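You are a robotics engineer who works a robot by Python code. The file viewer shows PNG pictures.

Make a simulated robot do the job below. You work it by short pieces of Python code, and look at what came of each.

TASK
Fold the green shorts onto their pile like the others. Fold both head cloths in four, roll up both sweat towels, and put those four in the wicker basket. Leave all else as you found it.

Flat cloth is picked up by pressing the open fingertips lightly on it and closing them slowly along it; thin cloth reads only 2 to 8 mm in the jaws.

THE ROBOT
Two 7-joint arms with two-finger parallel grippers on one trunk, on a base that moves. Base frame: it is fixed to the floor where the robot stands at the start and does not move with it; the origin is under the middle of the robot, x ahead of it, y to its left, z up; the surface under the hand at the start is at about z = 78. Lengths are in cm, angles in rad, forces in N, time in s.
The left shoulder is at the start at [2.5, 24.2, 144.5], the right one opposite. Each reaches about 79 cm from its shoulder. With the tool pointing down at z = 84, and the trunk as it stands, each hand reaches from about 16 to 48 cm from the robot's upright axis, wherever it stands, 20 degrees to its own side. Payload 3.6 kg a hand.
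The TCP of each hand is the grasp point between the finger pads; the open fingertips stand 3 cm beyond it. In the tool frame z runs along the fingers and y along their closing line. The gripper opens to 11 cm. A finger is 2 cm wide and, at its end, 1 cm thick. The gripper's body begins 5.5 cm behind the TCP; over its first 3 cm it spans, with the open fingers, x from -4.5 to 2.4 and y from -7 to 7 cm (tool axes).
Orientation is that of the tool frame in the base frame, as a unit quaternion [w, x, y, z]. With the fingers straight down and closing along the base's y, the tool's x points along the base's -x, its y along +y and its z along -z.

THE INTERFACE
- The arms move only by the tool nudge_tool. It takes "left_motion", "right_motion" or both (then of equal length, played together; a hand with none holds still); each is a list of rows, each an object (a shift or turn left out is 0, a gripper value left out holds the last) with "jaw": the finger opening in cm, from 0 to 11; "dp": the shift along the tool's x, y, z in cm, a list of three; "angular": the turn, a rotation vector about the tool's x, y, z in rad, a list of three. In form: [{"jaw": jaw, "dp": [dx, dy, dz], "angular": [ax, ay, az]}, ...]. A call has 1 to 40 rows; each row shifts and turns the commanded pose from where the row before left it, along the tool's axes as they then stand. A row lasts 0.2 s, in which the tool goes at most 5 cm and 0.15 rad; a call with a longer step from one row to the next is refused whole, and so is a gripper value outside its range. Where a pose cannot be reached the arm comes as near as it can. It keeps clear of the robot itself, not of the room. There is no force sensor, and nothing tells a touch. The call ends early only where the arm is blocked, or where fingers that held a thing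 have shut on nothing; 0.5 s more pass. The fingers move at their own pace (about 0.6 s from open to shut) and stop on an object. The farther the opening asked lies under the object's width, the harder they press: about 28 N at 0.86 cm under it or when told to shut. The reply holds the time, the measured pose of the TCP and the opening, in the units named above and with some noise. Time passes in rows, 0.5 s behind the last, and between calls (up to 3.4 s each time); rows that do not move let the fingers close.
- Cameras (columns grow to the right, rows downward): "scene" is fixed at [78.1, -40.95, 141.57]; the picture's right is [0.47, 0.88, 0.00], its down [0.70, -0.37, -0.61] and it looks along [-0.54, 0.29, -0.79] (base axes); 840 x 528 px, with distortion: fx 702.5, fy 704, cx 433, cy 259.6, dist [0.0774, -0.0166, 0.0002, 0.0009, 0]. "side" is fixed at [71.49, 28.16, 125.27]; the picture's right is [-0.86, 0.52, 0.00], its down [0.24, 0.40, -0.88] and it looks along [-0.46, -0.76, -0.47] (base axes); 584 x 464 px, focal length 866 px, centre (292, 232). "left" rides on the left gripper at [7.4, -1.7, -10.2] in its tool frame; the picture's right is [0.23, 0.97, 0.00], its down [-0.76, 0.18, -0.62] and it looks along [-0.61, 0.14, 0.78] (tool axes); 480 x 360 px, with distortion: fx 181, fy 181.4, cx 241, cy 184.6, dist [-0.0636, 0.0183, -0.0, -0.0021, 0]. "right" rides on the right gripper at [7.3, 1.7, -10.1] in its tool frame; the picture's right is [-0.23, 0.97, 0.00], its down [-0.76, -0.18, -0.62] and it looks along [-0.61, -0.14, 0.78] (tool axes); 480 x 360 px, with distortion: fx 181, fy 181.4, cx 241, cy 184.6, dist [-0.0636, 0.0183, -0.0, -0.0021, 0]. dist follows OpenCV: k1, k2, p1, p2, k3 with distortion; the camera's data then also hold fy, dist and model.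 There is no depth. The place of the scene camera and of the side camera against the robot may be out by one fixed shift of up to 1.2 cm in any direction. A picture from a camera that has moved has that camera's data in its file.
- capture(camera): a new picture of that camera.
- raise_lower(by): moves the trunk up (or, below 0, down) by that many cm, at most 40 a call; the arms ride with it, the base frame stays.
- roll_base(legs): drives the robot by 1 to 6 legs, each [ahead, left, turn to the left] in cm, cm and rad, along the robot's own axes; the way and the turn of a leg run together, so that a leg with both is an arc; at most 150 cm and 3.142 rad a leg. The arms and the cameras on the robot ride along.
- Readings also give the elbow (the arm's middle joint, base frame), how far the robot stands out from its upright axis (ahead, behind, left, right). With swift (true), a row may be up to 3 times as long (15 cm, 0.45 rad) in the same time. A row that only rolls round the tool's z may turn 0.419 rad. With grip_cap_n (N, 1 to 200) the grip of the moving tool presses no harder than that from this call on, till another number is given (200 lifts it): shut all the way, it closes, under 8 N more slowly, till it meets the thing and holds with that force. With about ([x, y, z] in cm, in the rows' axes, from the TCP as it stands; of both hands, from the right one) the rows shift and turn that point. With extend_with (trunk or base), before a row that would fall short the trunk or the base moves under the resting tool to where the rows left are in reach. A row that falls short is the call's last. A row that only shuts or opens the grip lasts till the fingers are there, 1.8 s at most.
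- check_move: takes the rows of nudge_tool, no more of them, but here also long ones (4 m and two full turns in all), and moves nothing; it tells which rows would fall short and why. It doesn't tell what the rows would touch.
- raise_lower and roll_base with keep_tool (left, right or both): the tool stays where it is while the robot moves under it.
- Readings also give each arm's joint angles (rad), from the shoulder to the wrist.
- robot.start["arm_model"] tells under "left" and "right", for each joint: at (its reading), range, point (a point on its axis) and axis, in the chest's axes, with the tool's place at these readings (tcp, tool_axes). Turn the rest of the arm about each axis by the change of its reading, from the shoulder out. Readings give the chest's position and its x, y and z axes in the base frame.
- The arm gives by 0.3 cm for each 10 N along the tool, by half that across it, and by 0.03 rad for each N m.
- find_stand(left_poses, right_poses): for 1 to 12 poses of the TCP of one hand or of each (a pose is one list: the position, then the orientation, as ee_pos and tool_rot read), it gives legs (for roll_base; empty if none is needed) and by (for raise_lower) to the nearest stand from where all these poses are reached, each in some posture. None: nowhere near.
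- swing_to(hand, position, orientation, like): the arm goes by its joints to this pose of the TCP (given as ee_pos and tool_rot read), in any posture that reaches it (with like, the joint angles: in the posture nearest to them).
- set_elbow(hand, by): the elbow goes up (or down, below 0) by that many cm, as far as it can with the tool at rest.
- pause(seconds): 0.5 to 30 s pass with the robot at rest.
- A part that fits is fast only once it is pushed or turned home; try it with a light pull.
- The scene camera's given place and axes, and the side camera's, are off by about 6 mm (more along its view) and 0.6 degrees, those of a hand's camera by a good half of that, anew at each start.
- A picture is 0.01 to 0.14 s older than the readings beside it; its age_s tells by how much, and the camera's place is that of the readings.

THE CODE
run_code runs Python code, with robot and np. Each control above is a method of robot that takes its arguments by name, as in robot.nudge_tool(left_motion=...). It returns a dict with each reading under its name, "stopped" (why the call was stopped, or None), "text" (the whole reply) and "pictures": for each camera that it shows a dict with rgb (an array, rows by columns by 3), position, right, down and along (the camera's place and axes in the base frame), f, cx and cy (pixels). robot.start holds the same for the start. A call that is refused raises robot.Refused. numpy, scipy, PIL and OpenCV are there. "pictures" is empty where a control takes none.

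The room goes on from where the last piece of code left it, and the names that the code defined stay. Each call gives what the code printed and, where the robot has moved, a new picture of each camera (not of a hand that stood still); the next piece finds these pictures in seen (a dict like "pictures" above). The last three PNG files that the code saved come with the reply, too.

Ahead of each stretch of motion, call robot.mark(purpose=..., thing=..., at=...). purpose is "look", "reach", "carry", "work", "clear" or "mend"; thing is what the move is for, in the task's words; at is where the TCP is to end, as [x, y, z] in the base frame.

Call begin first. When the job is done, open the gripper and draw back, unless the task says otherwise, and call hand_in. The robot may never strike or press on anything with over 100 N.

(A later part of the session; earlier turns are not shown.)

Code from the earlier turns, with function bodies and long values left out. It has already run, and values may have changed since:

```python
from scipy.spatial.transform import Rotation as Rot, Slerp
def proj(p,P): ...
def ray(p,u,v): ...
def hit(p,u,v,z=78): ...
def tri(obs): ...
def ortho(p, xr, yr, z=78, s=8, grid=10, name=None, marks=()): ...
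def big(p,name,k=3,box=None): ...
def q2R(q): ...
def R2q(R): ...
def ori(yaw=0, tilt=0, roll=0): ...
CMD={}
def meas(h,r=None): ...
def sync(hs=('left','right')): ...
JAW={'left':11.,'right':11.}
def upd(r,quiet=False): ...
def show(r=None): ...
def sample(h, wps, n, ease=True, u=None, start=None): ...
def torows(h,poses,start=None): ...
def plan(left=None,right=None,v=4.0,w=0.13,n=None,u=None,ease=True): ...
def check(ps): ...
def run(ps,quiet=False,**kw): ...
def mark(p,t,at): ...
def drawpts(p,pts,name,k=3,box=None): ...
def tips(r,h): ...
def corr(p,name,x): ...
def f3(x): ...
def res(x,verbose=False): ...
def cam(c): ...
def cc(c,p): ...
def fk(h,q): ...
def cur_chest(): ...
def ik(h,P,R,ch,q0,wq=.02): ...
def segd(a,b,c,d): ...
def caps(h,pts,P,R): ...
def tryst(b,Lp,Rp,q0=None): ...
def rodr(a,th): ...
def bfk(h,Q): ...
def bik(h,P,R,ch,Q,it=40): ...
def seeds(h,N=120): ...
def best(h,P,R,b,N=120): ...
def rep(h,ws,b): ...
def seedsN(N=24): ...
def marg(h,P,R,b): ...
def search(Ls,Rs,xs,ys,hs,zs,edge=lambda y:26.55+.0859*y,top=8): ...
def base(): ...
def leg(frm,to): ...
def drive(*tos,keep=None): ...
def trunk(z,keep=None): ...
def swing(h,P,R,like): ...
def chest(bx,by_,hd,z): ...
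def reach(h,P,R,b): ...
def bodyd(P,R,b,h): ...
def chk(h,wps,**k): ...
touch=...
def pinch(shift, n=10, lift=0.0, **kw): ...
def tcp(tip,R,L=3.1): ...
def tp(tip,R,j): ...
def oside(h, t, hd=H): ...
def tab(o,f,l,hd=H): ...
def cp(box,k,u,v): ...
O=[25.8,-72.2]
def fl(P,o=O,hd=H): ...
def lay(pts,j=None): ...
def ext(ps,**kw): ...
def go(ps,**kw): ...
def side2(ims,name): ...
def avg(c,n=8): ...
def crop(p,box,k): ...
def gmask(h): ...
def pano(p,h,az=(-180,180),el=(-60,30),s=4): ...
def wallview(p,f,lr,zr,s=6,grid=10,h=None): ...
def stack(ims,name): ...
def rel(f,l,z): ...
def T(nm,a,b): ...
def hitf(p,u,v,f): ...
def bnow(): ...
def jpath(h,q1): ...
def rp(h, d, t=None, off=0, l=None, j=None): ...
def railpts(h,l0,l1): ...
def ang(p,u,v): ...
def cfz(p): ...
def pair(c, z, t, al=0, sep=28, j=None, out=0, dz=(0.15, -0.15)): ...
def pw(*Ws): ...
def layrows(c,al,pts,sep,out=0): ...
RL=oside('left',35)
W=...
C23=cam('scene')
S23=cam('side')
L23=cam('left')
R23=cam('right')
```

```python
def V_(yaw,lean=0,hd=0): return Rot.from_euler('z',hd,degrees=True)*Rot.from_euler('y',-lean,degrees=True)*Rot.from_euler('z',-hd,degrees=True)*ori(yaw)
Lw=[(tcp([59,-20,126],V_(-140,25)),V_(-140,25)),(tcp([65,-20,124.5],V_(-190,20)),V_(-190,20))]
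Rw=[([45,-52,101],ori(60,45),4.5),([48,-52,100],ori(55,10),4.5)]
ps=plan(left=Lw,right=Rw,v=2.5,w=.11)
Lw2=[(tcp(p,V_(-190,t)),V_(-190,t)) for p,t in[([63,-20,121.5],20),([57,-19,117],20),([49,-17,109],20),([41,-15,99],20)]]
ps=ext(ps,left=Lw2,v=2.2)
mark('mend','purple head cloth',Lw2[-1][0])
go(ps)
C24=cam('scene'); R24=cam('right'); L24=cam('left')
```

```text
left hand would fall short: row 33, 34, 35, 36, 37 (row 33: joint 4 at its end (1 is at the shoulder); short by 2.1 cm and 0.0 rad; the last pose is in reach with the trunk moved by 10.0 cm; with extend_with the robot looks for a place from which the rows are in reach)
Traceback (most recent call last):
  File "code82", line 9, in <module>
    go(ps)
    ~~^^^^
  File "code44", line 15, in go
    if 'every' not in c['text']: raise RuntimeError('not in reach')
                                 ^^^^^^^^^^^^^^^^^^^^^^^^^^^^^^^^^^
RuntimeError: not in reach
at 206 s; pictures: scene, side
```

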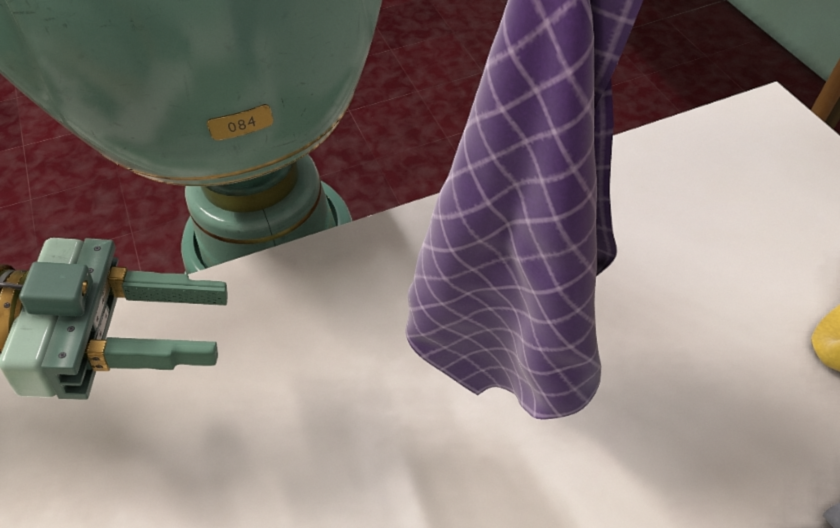

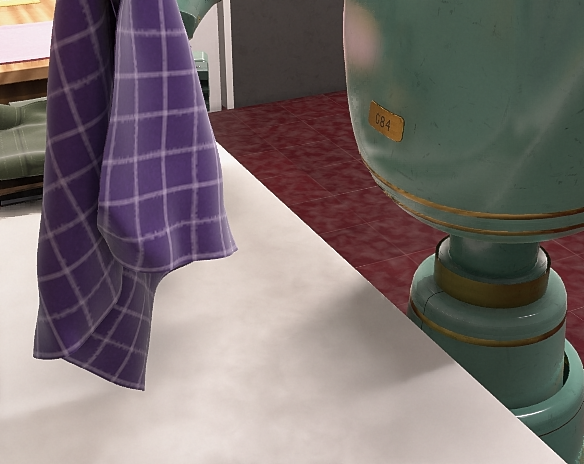

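```python
import inspect
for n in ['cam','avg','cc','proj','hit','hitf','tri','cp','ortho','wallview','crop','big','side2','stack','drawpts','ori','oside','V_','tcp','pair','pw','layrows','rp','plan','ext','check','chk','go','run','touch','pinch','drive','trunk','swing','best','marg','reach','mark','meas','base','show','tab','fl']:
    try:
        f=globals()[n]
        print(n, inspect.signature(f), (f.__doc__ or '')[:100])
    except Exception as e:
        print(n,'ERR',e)
show()
S=cam('scene'); D=cam('side'); L_=cam('left'); R_=cam('right')
from PIL import Image
Image.fromarray(S['rgb']).save('s.png'); Image.fromarray(D['rgb']).save('d.png')
Image.fromarray(np.hstack([L_['rgb'],R_['rgb']])).save('h.png')
```

```text
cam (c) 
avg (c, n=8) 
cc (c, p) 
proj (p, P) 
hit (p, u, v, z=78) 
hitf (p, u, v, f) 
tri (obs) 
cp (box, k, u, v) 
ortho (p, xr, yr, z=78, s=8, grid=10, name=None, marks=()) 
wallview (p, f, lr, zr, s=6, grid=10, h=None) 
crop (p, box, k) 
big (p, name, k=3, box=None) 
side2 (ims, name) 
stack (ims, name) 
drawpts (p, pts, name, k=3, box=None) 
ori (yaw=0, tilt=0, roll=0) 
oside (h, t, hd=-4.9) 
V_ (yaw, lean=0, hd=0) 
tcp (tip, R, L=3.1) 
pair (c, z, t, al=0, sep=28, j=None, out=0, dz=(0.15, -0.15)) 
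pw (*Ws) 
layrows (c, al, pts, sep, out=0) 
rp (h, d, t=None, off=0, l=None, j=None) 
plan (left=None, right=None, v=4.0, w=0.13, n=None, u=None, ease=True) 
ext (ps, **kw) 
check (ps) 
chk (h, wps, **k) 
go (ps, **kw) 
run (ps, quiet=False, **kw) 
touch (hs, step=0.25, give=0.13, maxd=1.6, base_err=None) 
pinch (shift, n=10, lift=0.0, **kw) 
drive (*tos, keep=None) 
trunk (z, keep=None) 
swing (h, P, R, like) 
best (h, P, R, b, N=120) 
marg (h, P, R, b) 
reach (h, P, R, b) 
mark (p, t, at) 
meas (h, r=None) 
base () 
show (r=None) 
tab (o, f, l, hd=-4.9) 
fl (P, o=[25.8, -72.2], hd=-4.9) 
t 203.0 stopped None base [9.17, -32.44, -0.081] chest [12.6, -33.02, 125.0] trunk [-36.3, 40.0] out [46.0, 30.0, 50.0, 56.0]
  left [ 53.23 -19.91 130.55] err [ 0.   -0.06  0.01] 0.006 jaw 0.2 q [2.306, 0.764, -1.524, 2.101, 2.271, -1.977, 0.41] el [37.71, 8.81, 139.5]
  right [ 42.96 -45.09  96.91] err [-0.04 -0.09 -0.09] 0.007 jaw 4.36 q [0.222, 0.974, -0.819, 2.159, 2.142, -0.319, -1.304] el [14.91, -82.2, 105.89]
at 206 s; pictures: s.png, d.png, h.png
```

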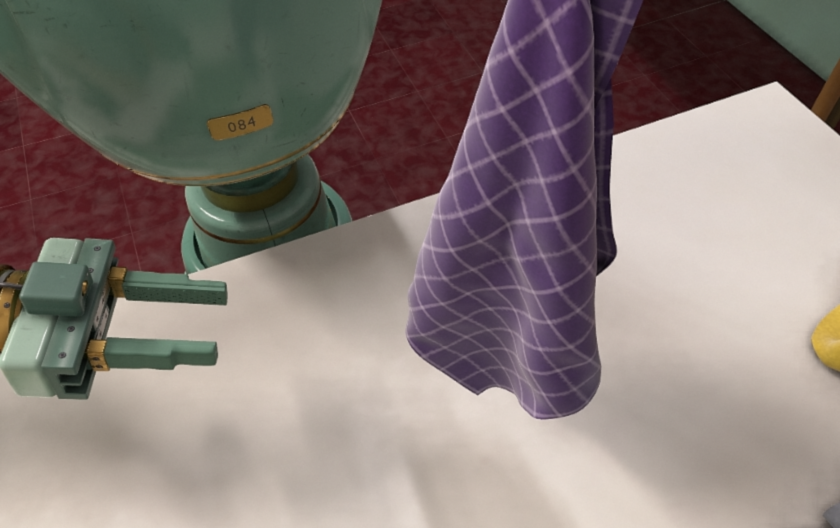

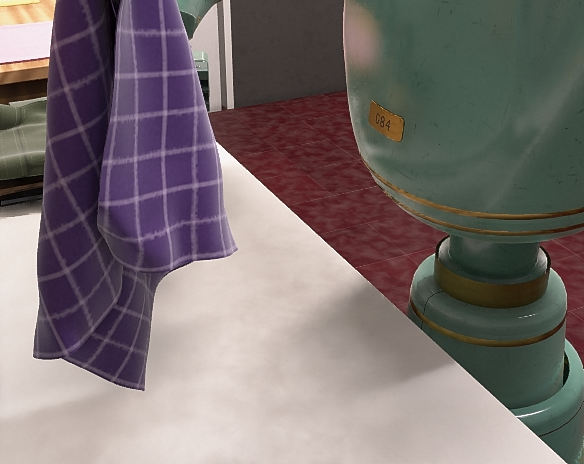

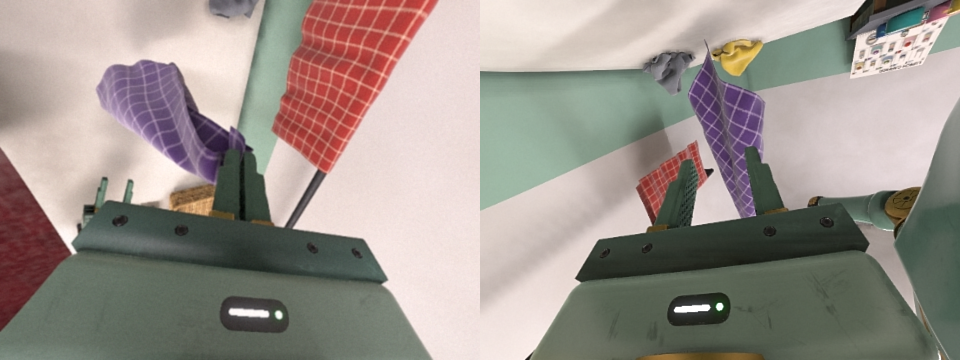

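```python
np.set_printoptions(precision=2,suppress=True)
def desc(R):
    M=R.as_matrix() if hasattr(R,'as_matrix') else np.array(R)
    return 'x%s y%s z%s'%(M[:,0],M[:,1],M[:,2])
print(type(ori()))
for s in ["ori()","ori(30)","ori(0,30)","ori(30,30)","ori(0,0,30)","oside('left',0)","oside('left',35)","oside('right',35)","V_(0,0)","V_(-90,0)","V_(-90,35)","V_(-140,25)","V_(0,30)","V_(0,30,90)"]:
    print(s,desc(eval(s)))
print({h:(np.round(CMD[h][0],2),desc(CMD[h][1])) for h in CMD}, JAW)
print(pair((20,38),90,45,25,28,0))
print(pair((20,38),90,0,0,28,0,10))
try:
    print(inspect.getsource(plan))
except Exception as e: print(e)
import dis
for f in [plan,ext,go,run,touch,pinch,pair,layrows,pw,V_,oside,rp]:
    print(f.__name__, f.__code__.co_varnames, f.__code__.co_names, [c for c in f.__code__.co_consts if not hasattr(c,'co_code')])
```

```text
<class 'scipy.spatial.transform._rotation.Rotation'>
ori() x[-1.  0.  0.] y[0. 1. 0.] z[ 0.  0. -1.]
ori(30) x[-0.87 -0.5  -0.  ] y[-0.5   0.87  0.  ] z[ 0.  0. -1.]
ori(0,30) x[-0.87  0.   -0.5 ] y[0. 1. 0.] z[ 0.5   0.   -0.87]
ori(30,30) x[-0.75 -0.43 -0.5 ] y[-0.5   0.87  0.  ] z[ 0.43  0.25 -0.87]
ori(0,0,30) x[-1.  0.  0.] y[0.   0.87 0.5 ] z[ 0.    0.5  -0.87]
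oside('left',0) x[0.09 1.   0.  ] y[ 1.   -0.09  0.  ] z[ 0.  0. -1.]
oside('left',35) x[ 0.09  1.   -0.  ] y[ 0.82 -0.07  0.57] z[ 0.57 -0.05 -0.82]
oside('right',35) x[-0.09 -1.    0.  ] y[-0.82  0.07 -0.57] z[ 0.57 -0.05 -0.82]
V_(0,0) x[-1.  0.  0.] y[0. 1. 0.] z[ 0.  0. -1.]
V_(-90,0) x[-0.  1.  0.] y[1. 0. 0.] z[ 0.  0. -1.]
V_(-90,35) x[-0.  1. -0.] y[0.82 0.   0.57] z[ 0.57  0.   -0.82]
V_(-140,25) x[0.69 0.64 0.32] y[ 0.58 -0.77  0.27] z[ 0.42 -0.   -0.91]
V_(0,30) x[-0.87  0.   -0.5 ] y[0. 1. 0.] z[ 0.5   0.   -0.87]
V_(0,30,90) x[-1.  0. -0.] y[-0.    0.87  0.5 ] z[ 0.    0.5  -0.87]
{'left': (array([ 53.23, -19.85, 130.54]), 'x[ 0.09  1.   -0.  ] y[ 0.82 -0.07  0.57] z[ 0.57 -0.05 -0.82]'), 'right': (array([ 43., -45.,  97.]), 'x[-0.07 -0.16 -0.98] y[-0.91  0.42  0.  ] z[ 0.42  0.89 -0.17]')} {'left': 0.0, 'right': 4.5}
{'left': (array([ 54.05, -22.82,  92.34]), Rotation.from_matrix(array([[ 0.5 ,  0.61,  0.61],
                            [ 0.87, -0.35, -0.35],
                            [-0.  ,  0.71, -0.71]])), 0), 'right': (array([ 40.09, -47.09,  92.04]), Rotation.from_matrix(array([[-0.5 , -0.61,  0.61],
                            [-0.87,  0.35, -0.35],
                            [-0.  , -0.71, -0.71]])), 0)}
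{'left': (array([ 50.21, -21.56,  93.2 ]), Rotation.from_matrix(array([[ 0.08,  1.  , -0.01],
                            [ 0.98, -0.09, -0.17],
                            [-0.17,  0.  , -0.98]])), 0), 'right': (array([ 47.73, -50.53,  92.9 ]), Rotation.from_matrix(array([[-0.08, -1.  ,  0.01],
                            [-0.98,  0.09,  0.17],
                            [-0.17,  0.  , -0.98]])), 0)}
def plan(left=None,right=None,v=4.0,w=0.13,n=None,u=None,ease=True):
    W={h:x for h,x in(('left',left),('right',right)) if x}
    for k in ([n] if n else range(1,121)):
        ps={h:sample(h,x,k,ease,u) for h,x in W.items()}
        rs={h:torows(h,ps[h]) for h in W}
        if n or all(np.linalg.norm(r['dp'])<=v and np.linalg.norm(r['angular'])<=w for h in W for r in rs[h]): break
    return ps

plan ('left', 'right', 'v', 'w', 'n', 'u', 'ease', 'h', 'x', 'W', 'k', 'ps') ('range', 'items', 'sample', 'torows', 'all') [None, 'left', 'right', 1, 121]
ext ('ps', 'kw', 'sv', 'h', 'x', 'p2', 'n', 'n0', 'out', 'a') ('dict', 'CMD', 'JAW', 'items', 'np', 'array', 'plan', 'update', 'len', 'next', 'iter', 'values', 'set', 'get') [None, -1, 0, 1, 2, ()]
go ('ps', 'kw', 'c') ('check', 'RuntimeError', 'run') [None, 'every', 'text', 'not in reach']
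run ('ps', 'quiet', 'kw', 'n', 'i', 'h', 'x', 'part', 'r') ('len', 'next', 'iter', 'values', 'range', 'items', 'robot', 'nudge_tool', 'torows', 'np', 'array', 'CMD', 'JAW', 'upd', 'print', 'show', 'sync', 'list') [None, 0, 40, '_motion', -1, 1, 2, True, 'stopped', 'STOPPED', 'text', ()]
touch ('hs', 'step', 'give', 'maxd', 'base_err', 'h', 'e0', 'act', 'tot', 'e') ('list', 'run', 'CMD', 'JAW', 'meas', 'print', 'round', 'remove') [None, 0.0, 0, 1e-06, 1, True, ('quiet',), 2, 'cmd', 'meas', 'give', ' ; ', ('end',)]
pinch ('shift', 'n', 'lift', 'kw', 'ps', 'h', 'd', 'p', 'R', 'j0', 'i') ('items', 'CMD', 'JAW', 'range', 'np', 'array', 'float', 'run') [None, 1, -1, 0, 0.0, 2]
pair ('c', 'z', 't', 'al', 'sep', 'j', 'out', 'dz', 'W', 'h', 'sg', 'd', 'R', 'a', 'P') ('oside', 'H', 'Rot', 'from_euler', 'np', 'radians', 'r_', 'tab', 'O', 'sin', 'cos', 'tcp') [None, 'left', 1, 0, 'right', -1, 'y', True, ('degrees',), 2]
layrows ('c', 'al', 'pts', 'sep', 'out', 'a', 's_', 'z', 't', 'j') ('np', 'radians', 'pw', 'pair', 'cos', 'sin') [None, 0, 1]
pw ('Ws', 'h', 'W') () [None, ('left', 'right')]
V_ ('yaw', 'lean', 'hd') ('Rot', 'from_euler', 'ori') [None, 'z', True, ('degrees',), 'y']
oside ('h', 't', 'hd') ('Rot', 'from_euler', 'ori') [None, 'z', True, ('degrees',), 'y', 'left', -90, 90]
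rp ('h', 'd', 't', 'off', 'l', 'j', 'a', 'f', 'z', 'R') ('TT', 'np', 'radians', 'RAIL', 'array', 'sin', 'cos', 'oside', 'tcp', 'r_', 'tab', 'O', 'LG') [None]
at 206 s; pictures: none, as the robot has not moved
```

```python
L_=avg('left',8); R_=avg('right',8); D=avg('side',6)
big(L_,'l.png',5,(80,40,290,230))
big(R_,'r.png',5,(180,20,320,230))
big(D,'d.png',3,(0,0,300,420))
```

```text
at 206 s; pictures: l.png, r.png, d.png
```

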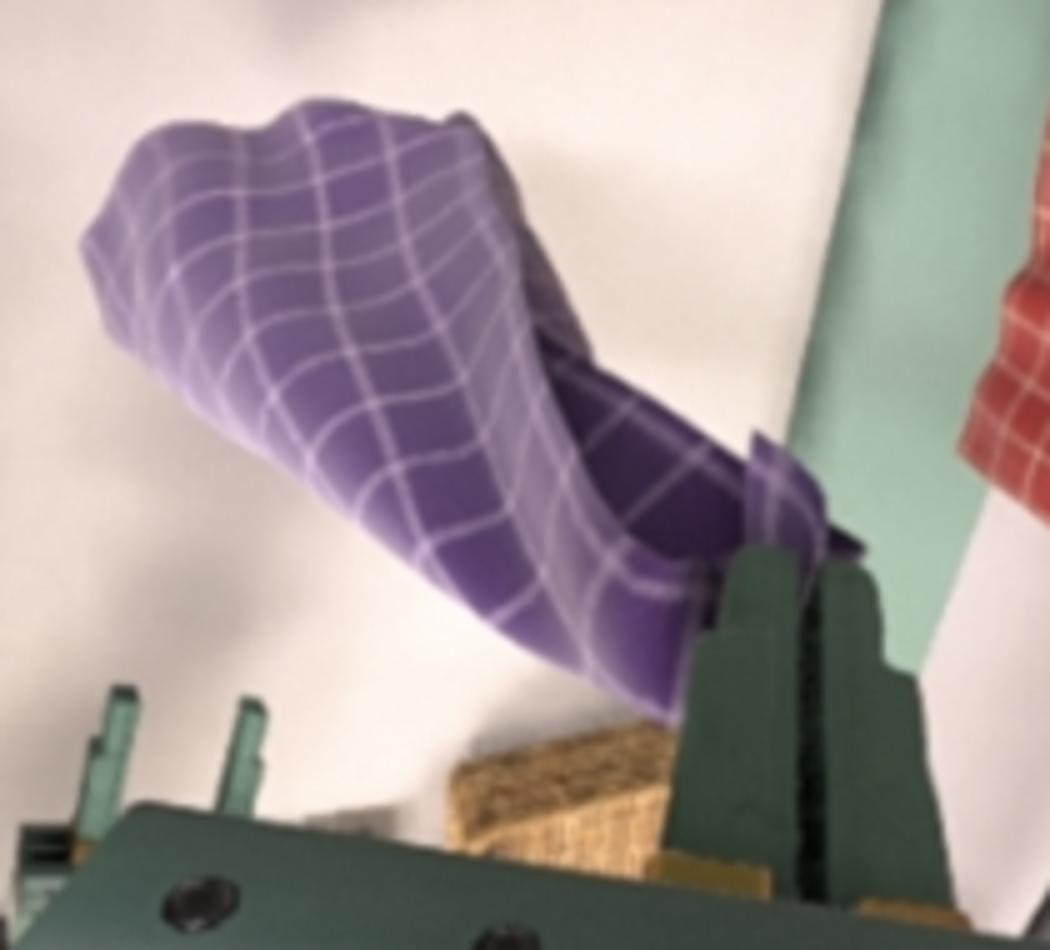

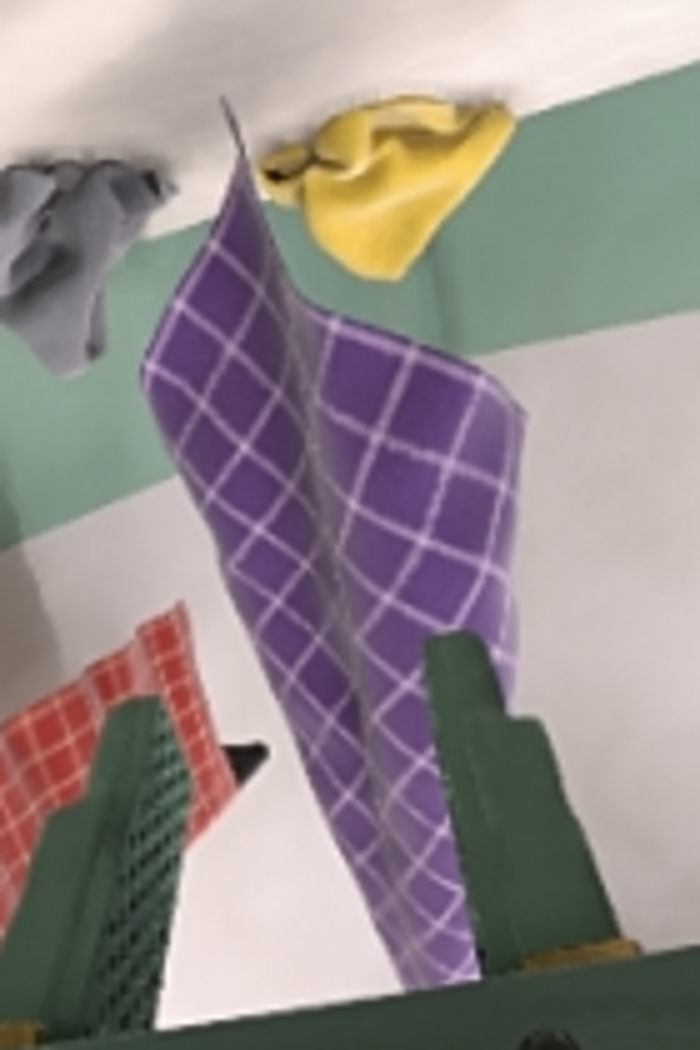

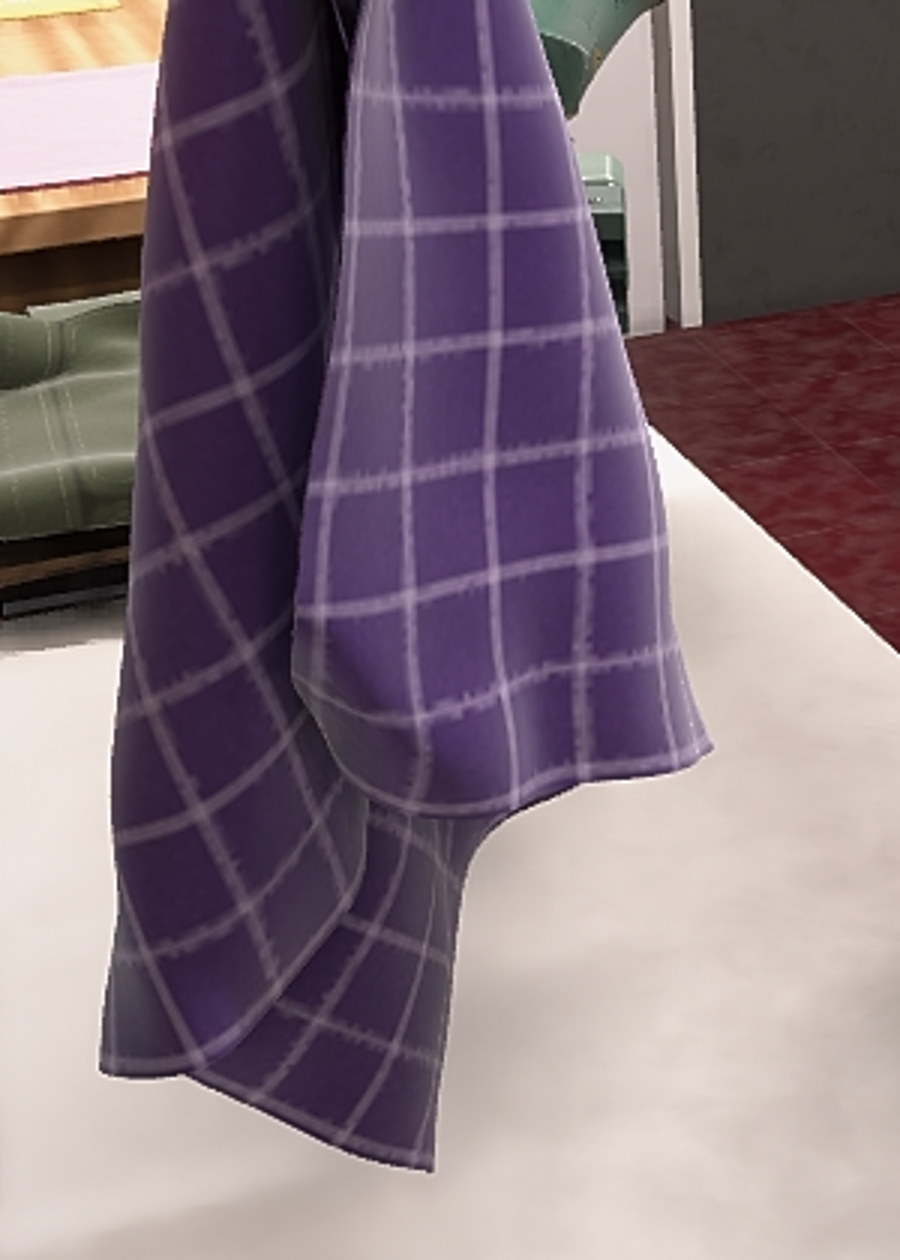

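```python
def W(tip,R,j=None): return (tcp(np.array(tip,float),R),R,j)
R1=V_(-145,30,-15);R2=V_(-195,25,-25);R3=V_(-245,20,-35)
wl=[W((55,-27,127.5),R1),W((54,-35,127),R2),W((53,-42,126),R3)]
wr=[((39,-55,100),ori(55,50),4.5),((36,-62,101),ori(45,20),4.5)]
psA=plan(left=wl,right=wr,v=3,w=.11)
R4=V_(-245,12,-20); R5=V_(-245,8,0)
wl2=[W((52.5,-41,121.5),R3),W((50,-35,114),R3),W((45.5,-25,104.5),R4),W((41,-14.5,96),R5),W((37,-4,88.5),R5)]
ps=ext(psA,left=wl2,v=2.5)
print(len(psA['left']),len(ps['left'])); check(ps)
for w in wl+wl2:
    o=best('left',w[0],w[1],bnow()); print(np.round(w[0],1),round(o[-1][0],2),np.round(o[-1][1],2))
```

```text
26 52
left hand would fall short: row 34, 35, 36, 37, 38, 39, 40 (row 34: joint 4 at its end (1 is at the shoulder); short by 1.1 cm and 0.0 rad; the last pose is in reach with the trunk moved by 5.0 cm; with extend_with the robot looks for a place from which the rows are in reach)
right hand would fall short: row 11, 12, 13, 14, 15, 16, 17, 18, 19, 20, 21, 22, 23, 24, 25, 26, 27, 28, 29, 30, 31, 32, 33, 34, 35, 36, 37, 38, 39, 40 (row 11: joint 4 at its end (1 is at the shoulder); short by 0.8 cm and 0.052 rad; the last pose is in reach with the trunk moved by 5.0 cm; with extend_with the robot looks for a place from which the rows are in reach)
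[ 53.5 -26.6 130.2] 0.55 [ 2.28  0.58 -1.51  1.96  2.3  -1.89 -0.43]
[ 52.8 -34.4 129.8] 0.52 [ 2.14  0.34 -1.36  1.77  2.34 -2.   -1.18]
[ 52.1 -41.4 128.9] 0.5 [ 2.09  0.12 -1.34  1.55  2.37 -2.01 -2.05]
[ 51.6 -40.4 124.4] 0.58 [ 2.02  0.18 -1.38  1.69  2.26 -1.93 -2.02]
[ 49.1 -34.4 116.9] 0.46 [ 1.96  0.39 -1.52  2.05  2.09 -1.74 -1.97]
[ 44.9 -24.8 107.5] 0.16 [ 2.54  0.31 -2.39  2.36  1.91 -0.81 -2.25]
[ 40.6 -14.5  99.1] -9.0 [ 1.74  0.98 -1.97  2.51  1.65 -1.63  3.  ]
[36.6 -4.  91.6] -9.0 [ 1.94 -0.4   2.57  2.51 -0.39 -1.16  0.06]
at 206 s; pictures: scene, side
```

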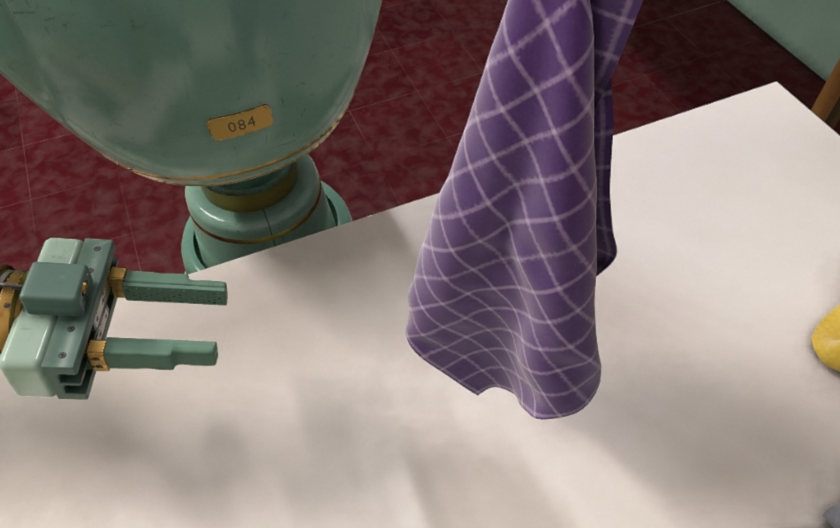

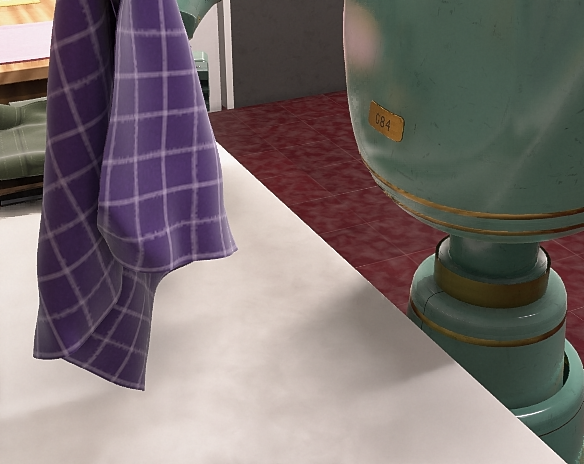

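```python
R1=V_(-147,30,-15);R2=V_(-200,23,-25);R3=V_(-252,16,-35)
wl=[W((55,-27,127.5),R1),W((55,-35,127),R2),W((55,-42,126),R3)]
wr=[((44,-57,98),ori(55,45),4.5),((46,-64,98),ori(45,10),4.5)]
psA=plan(left=wl,right=wr,v=3,w=.11)
R4=V_(-252,6,-20); R5=V_(-250,0,0)
wl2=[W((54.7,-41,121.5),R3),W((53.5,-35,114),R3),W((51,-24.5,104.5),R4),W((48.5,-13.5,96),R5),W((46,-2.5,88.5),R5)]
ps=ext(psA,left=wl2,v=2.5)
c=check(ps)
for w in wl+wl2:
    o=best('left',w[0],w[1],bnow()); print(np.round(w[0],1),round(o[-1][0],2),np.round(o[-1][1],2))
if 'every' in c['text'].split('right hand')[0] and 'short' not in c['text']:
    mark('mend','purple head cloth',wl[-1][0]); run(psA)
```

```text
every row is in reach
[ 53.5 -26.6 130.2] 0.55 [ 2.14  0.56 -1.35  1.96  2.32 -2.07 -0.36]
[ 53.9 -34.5 129.9] 0.5 [ 2.12  0.32 -1.35  1.7   2.37 -2.04 -1.3 ]
[ 54.3 -41.5 129. ] 0.44 [ 2.03  0.06 -1.28  1.39  2.42 -2.18 -2.18]
[ 54.  -40.5 124.5] 0.53 [ 1.99  0.14 -1.37  1.54  2.33 -2.01 -2.21]
[ 52.8 -34.5 117. ] 0.64 [ 1.7   0.33 -1.26  1.87  2.19 -2.13 -2.07]
[ 50.7 -24.4 107.6] 0.43 [ 1.79  0.63 -1.64  2.09  2.11 -1.79 -2.3 ]
[ 48.5 -13.5  99.1] 0.32 [ 1.18  0.94 -1.23  2.19  2.   -2.07 -2.39]
[46.  -2.5 91.6] 0.26 [ 0.16  0.79 -0.18  2.18  1.82 -2.48 -2.75]
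t 212.5 stopped None base [9.17, -32.44, -0.081] chest [12.6, -33.04, 125.0] trunk [-36.3, 40.0] out [51.0, 30.0, 31.0, 59.0]
  left [ 54.3  -41.59 128.86] err [-0.   -0.08 -0.12] 0.005 jaw 0.18 q [1.892, 0.021, -1.103, 1.391, 2.414, -2.414, -2.028] el [46.4, -13.52, 133.0]
  right [ 45.96 -64.03  97.91] err [-0.04 -0.03 -0.09] 0.004 jaw 4.36 q [1.1, 1.194, -1.203, 2.166, 1.792, -1.646, 0.564] el [22.6, -86.21, 118.1]
at 213 s; pictures: scene, right, left, side
```

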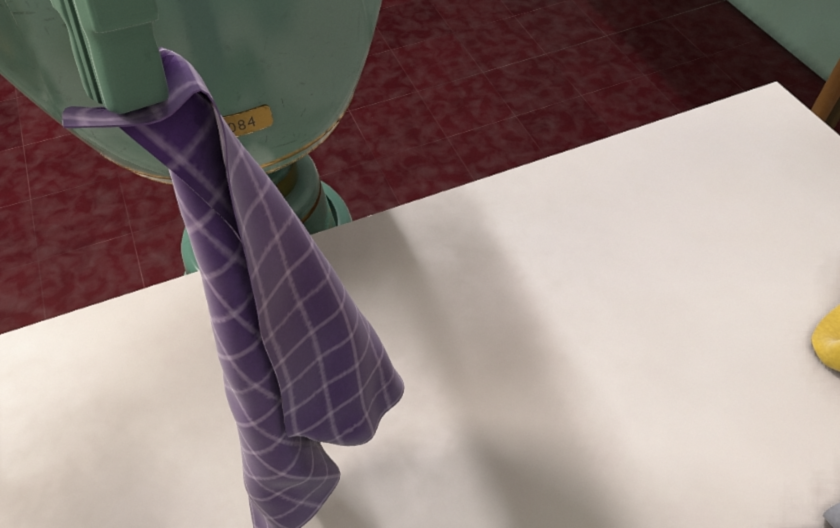

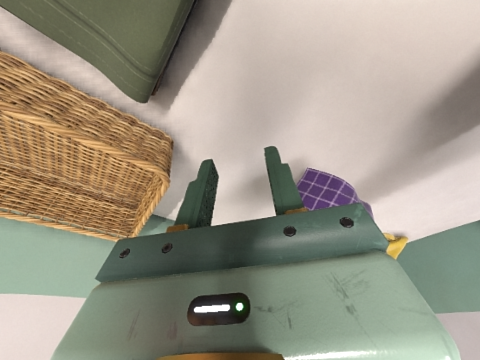

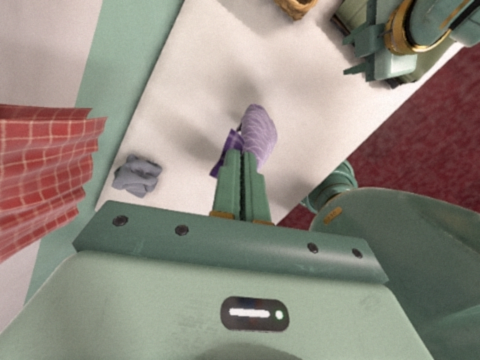

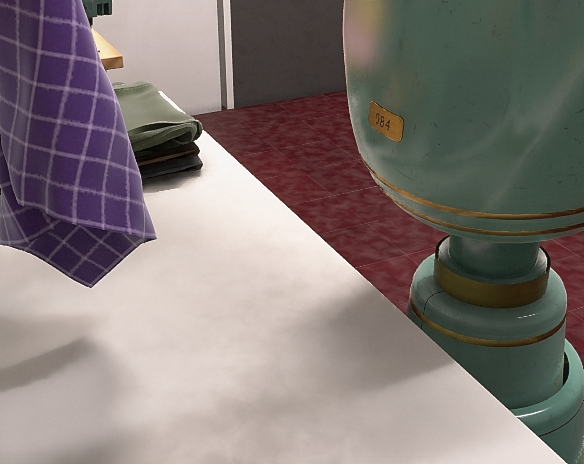

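```python
Ra=V_(-284,16,-30); Rb=V_(-284,12,-30); Rc=V_(-275,6,-20); Rd=V_(-260,0,0); Re=V_(-246,0,0)
ps=plan(left=[W((57,-43,125.5),Ra)],v=1.0,w=.08)
ps=ext(ps,left=[W((56.5,-42.5,121.5),Ra),W((52,-36.5,114),Rb),W((48,-26.5,104.5),Rc),W((46.5,-15,96),Rd),W((46,-3.5,88.5),Re)],v=2.3)
c=check(ps)
if 'short' not in c['text']:
    mark('mend','purple head cloth',ps['left'][-1][0]); run(ps)
```

```text
every row is in reach
t 223.6 stopped None base [9.18, -32.44, -0.081] chest [12.59, -33.01, 125.01] trunk [-36.3, 40.0] out [45.0, 30.0, 60.0, 59.0]
  left [46.05 -3.53 91.52] err [ 0.05 -0.03 -0.08] 0.008 jaw 0.2 q [0.545, 1.161, -0.794, 2.175, 1.682, -1.869, -2.763] el [26.78, 18.0, 112.79]
  right [ 45.96 -64.01  97.91] err [-0.04 -0.01 -0.09] 0.004 jaw 4.36 q [1.098, 1.194, -1.203, 2.166, 1.792, -1.646, 0.564] el [22.6, -86.21, 118.1]
at 224 s; pictures: scene, left, side
```

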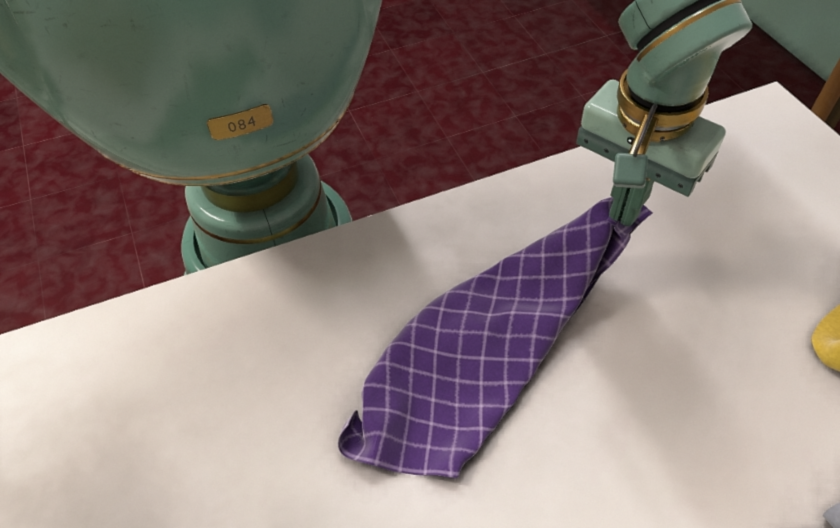

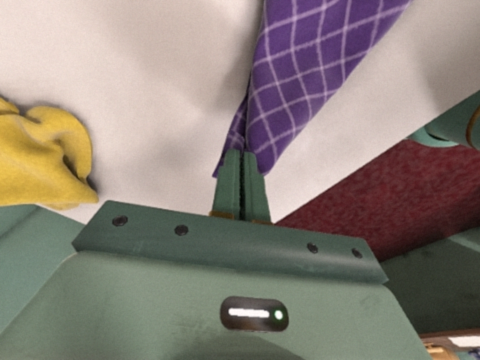

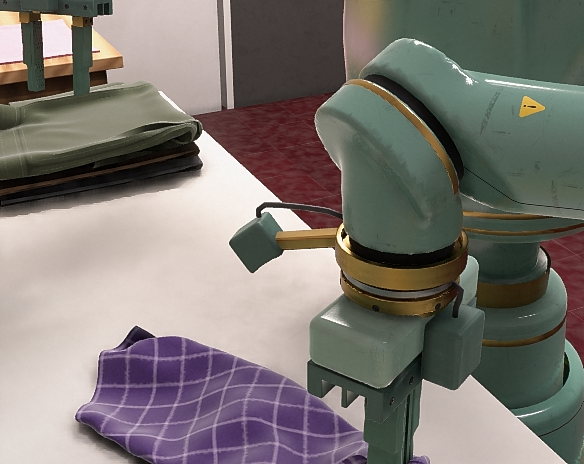

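```python
S=avg('scene',6); D=avg('side',6); L_=avg('left',6)
big(S,'s.png',3,(320,170,680,500)); big(D,'d.png',3,(50,300,450,464)); big(L_,'l.png',4,(190,0,430,200))
for u,v in [(343,452),(356,412),(458,476),(365,385),(420,313),(500,262),(540,365)]: print((u,v),np.round(hit(S,u,v,79),1))
```

```text
(343, 452) [ 50.9 -37.4  79. ]
(356, 412) [ 47.8 -34.7  79. ]
(458, 476) [ 57.9 -29.1  79. ]
(365, 385) [ 45.6 -32.8  79. ]
(420, 313) [ 40.7 -24.1  79. ]
(500, 262) [ 39.  -13.1  79. ]
(540, 365) [ 52.  -16.3  79. ]
at 224 s; pictures: s.png, d.png, l.png
```

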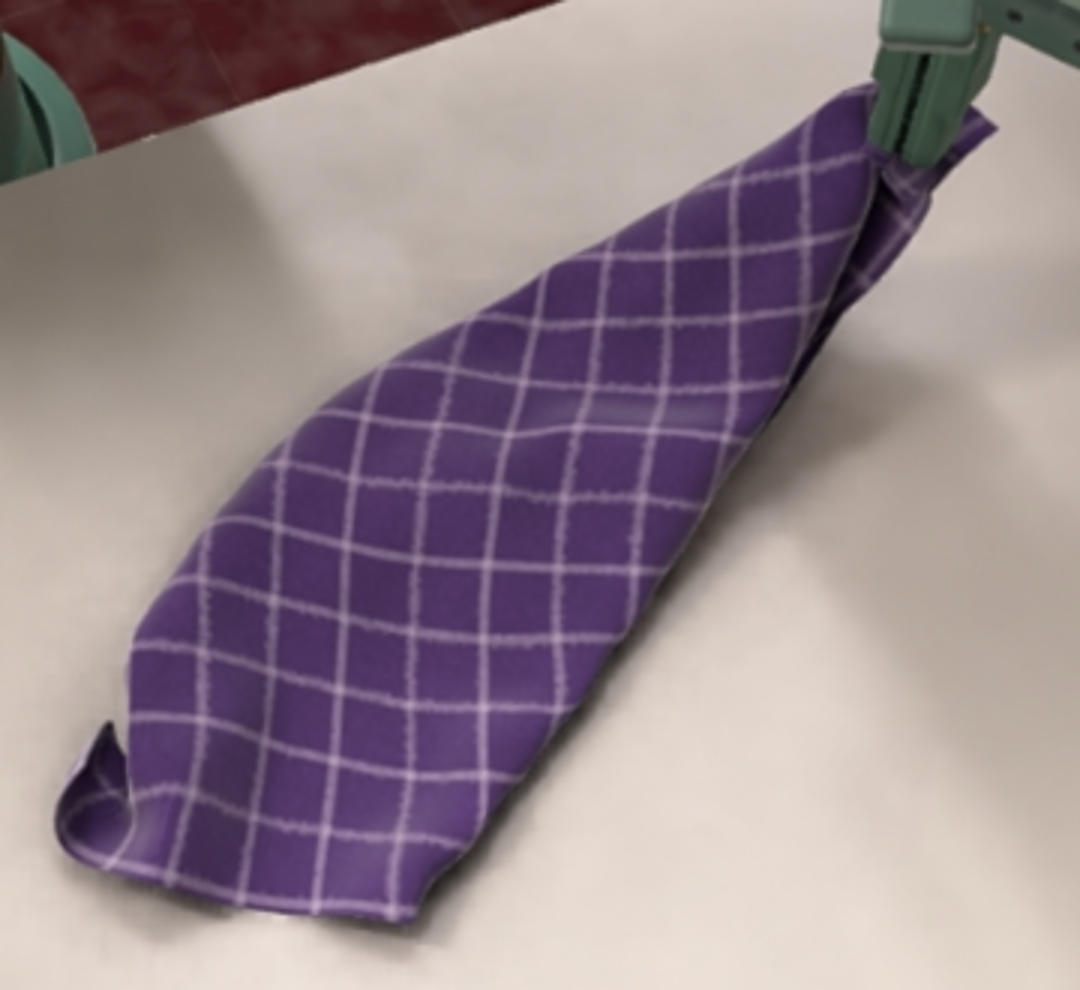

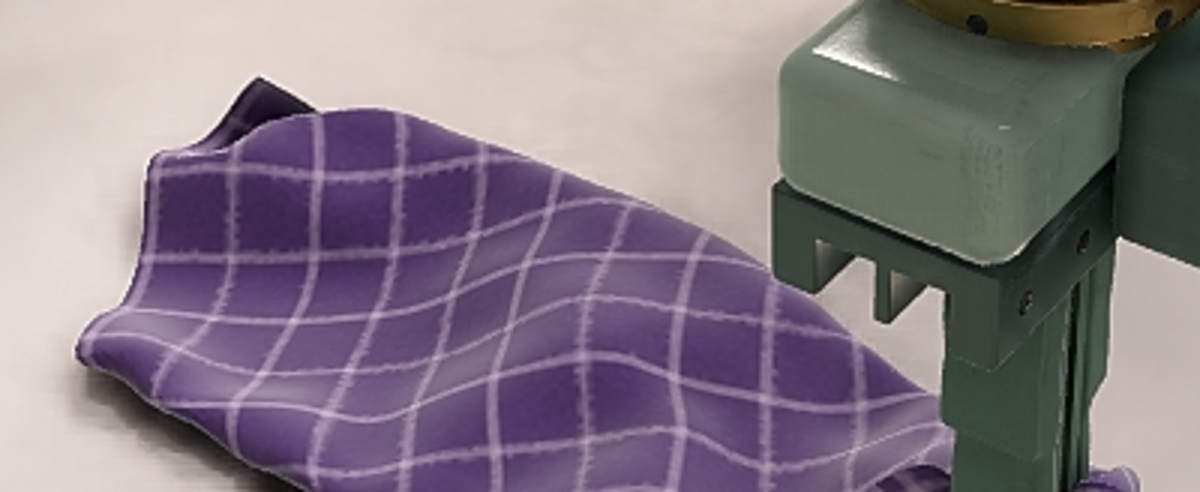

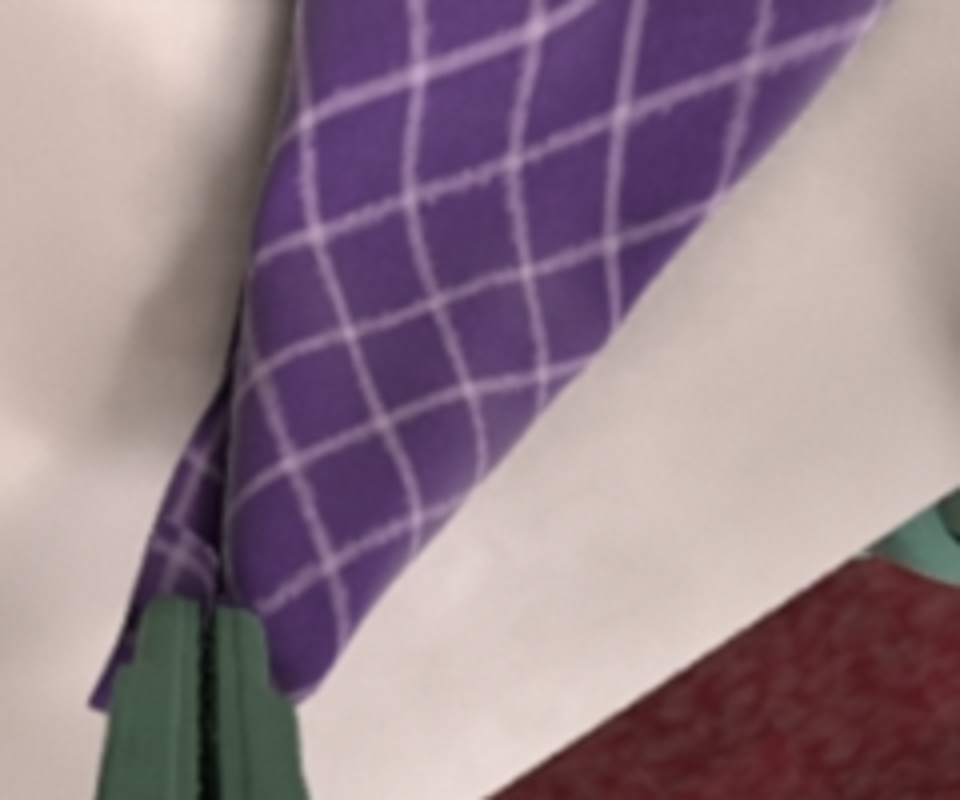

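```python
print(tri([(S,*cp((320,170,680,500),3,412,918)),(D,*cp((50,300,450,464),3,80,355))]))
print(tri([(S,*cp((320,170,680,500),3,108,722)),(D,*cp((50,300,450,464),3,260,78))]))
print(tri([(S,*cp((320,170,680,500),3,468,850)),(D,*cp((50,300,450,464),3,158,400))]))
for u,v in [(468,850),(520,780),(570,705),(625,635),(660,572),(700,508)]: print(np.round(hit(S,*cp((320,170,680,500),3,u,v),79.3),1),end=' ')
ortho(S,(28,72),(-48,5),79.3,14,5,'o.png')
```

```text
(array([ 57.92, -29.23,  79.21]), [np.float64(0.030670628778574044), np.float64(0.030670628778563875)])
(array([ 49.72, -35.08,  82.35]), [np.float64(0.4302544444526578), np.float64(0.4302544444526499)])
(array([ 56.74, -26.63,  78.97]), [np.float64(0.04910139790772901), np.float64(0.04910139790773745)])
[ 56.9 -26.7  79.3] [ 55.7 -24.1  79.3] [ 54.3 -21.4  79.3] [ 53.  -18.5  79.3] [ 51.6 -16.2  79.3] [ 50.2 -13.6  79.3]
at 224 s; pictures: o.png
```

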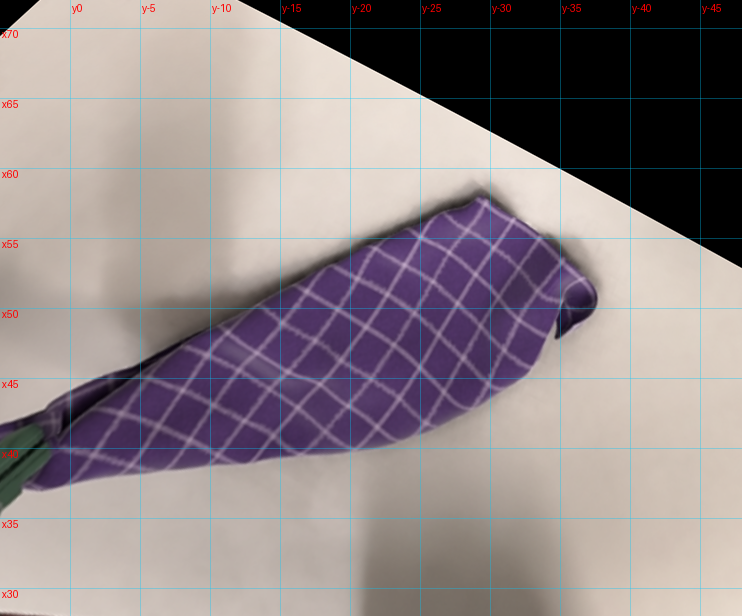

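```python
mark('mend','purple head cloth',(55.8,-30,86))
b=tab(O,-20,52); drive((b[0],b[1],-4.8),keep='left')
Rg=oside('right',0,25)
ps=plan(right=[((52,-40,92),oside('right',0,22),4.5),((56.0,-30.5,86.5),Rg,4.5)],v=3)
go(ps)
R_=avg('right',6); big(R_,'r.png',4,(130,60,370,240))
```

```text
t 227.1 stopped None base [10.25, -18.77, -0.084] chest [13.71, -19.21, 124.99] trunk [-36.3, 40.0] out [45.0, 30.0, 52.0, 59.0]
  left [45.98 -3.39 91.57] err [0. 0. 0.] 0.0 jaw 0.2 q [0.763, 0.771, -1.052, 2.192, 1.742, -2.196, -2.248] el [35.3, 23.3, 106.69]
  right [ 47.11 -50.21  97.92] err [0. 0. 0.] 0.0 jaw 4.36 q [1.098, 1.194, -1.203, 2.166, 1.792, -1.646, 0.564] el [23.8, -72.4, 118.11]
every row is in reach
t 231.4 stopped None base [10.25, -18.78, -0.084] chest [13.73, -19.23, 124.99] trunk [-36.3, 40.0] out [53.0, 30.0, 52.0, 39.0]
  left [45.99 -3.4  91.56] err [ 0.01 -0.01 -0.01] 0.0 jaw 0.2 q [0.763, 0.771, -1.052, 2.192, 1.742, -2.196, -2.25] el [35.22, 23.32, 106.7]
  right [ 55.97 -30.57  86.41] err [-0.03 -0.07 -0.09] 0.005 jaw 4.36 q [1.079, 0.347, -1.356, 1.48, 1.604, -1.838, -0.417] el [38.49, -53.51, 108.49]
at 231 s; pictures: scene, right, side, r.png
```

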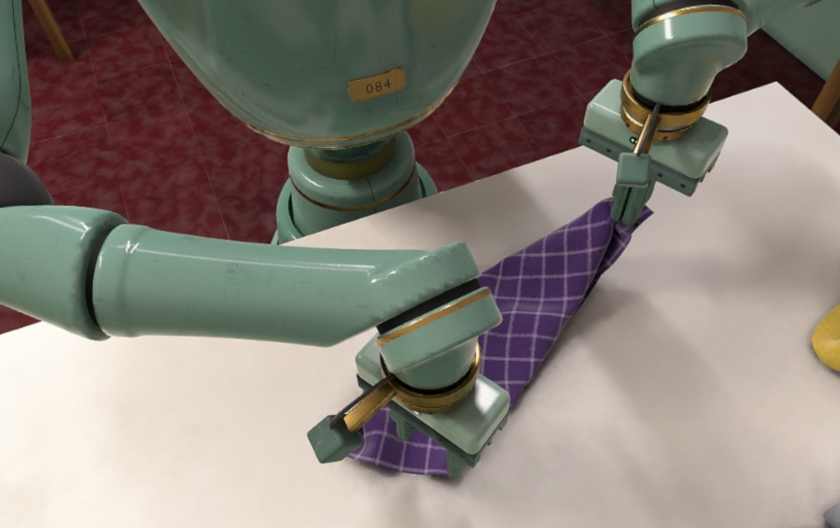

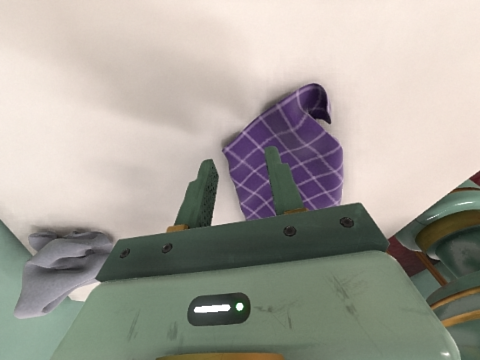

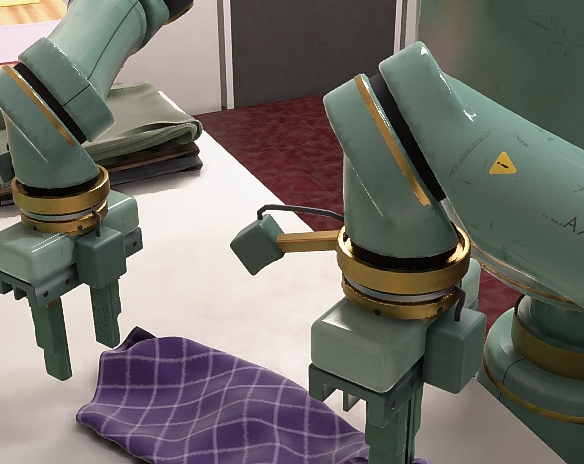

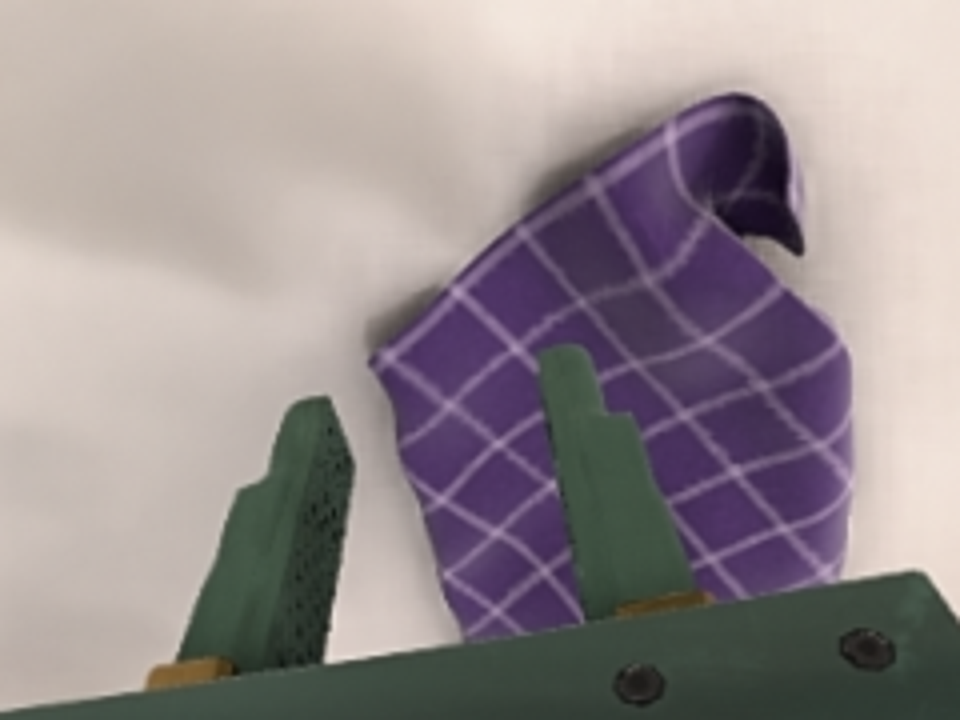

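```python
Pq=hit(R_,223,150,79.2); print(np.round(Pq,2), np.round(hit(R_,*cp((130,60,370,240),4,445,570),79),2))
a=np.radians(25); u_=np.array([np.cos(a),np.sin(a),0]); v_=np.array([-np.sin(a),np.cos(a),0])
c_=Pq+1.7*v_-1.5*u_; print(c_)
mark('mend','purple head cloth',(c_[0],c_[1],80.8))
go(plan(right=[((c_[0],c_[1]-.3,84),Rg,4.5),((c_[0],c_[1],81.0),Rg,4.5)],v=1.5))
touch(['right'],.25,.13,.8)
R_=avg('right',4); big(R_,'r.png',4,(130,60,370,240))
```

```text
[ 57.61 -29.28  79.2 ] [ 54.16 -21.89  79.  ]
[ 55.54 -28.37  79.2 ]
every row is in reach
t 233.1 stopped None base [10.25, -18.78, -0.084] chest [13.72, -19.23, 124.99] trunk [-36.3, 40.0] out [52.0, 30.0, 52.0, 36.0]
  left [45.99 -3.39 91.56] err [ 0.01  0.   -0.01] 0.0 jaw 0.2 q [0.763, 0.771, -1.052, 2.192, 1.742, -2.196, -2.25] el [35.22, 23.32, 106.7]
  right [ 55.51 -28.44  80.97] err [-0.03 -0.07 -0.03] 0.005 jaw 4.34 q [0.997, 0.253, -1.379, 1.326, 1.461, -1.707, -0.506] el [37.78, -50.48, 105.99]
right cmd 80.75 meas [ 55.54 -28.43  80.94] give 0.19 ;
at 233 s; pictures: scene, right, side, r.png
```

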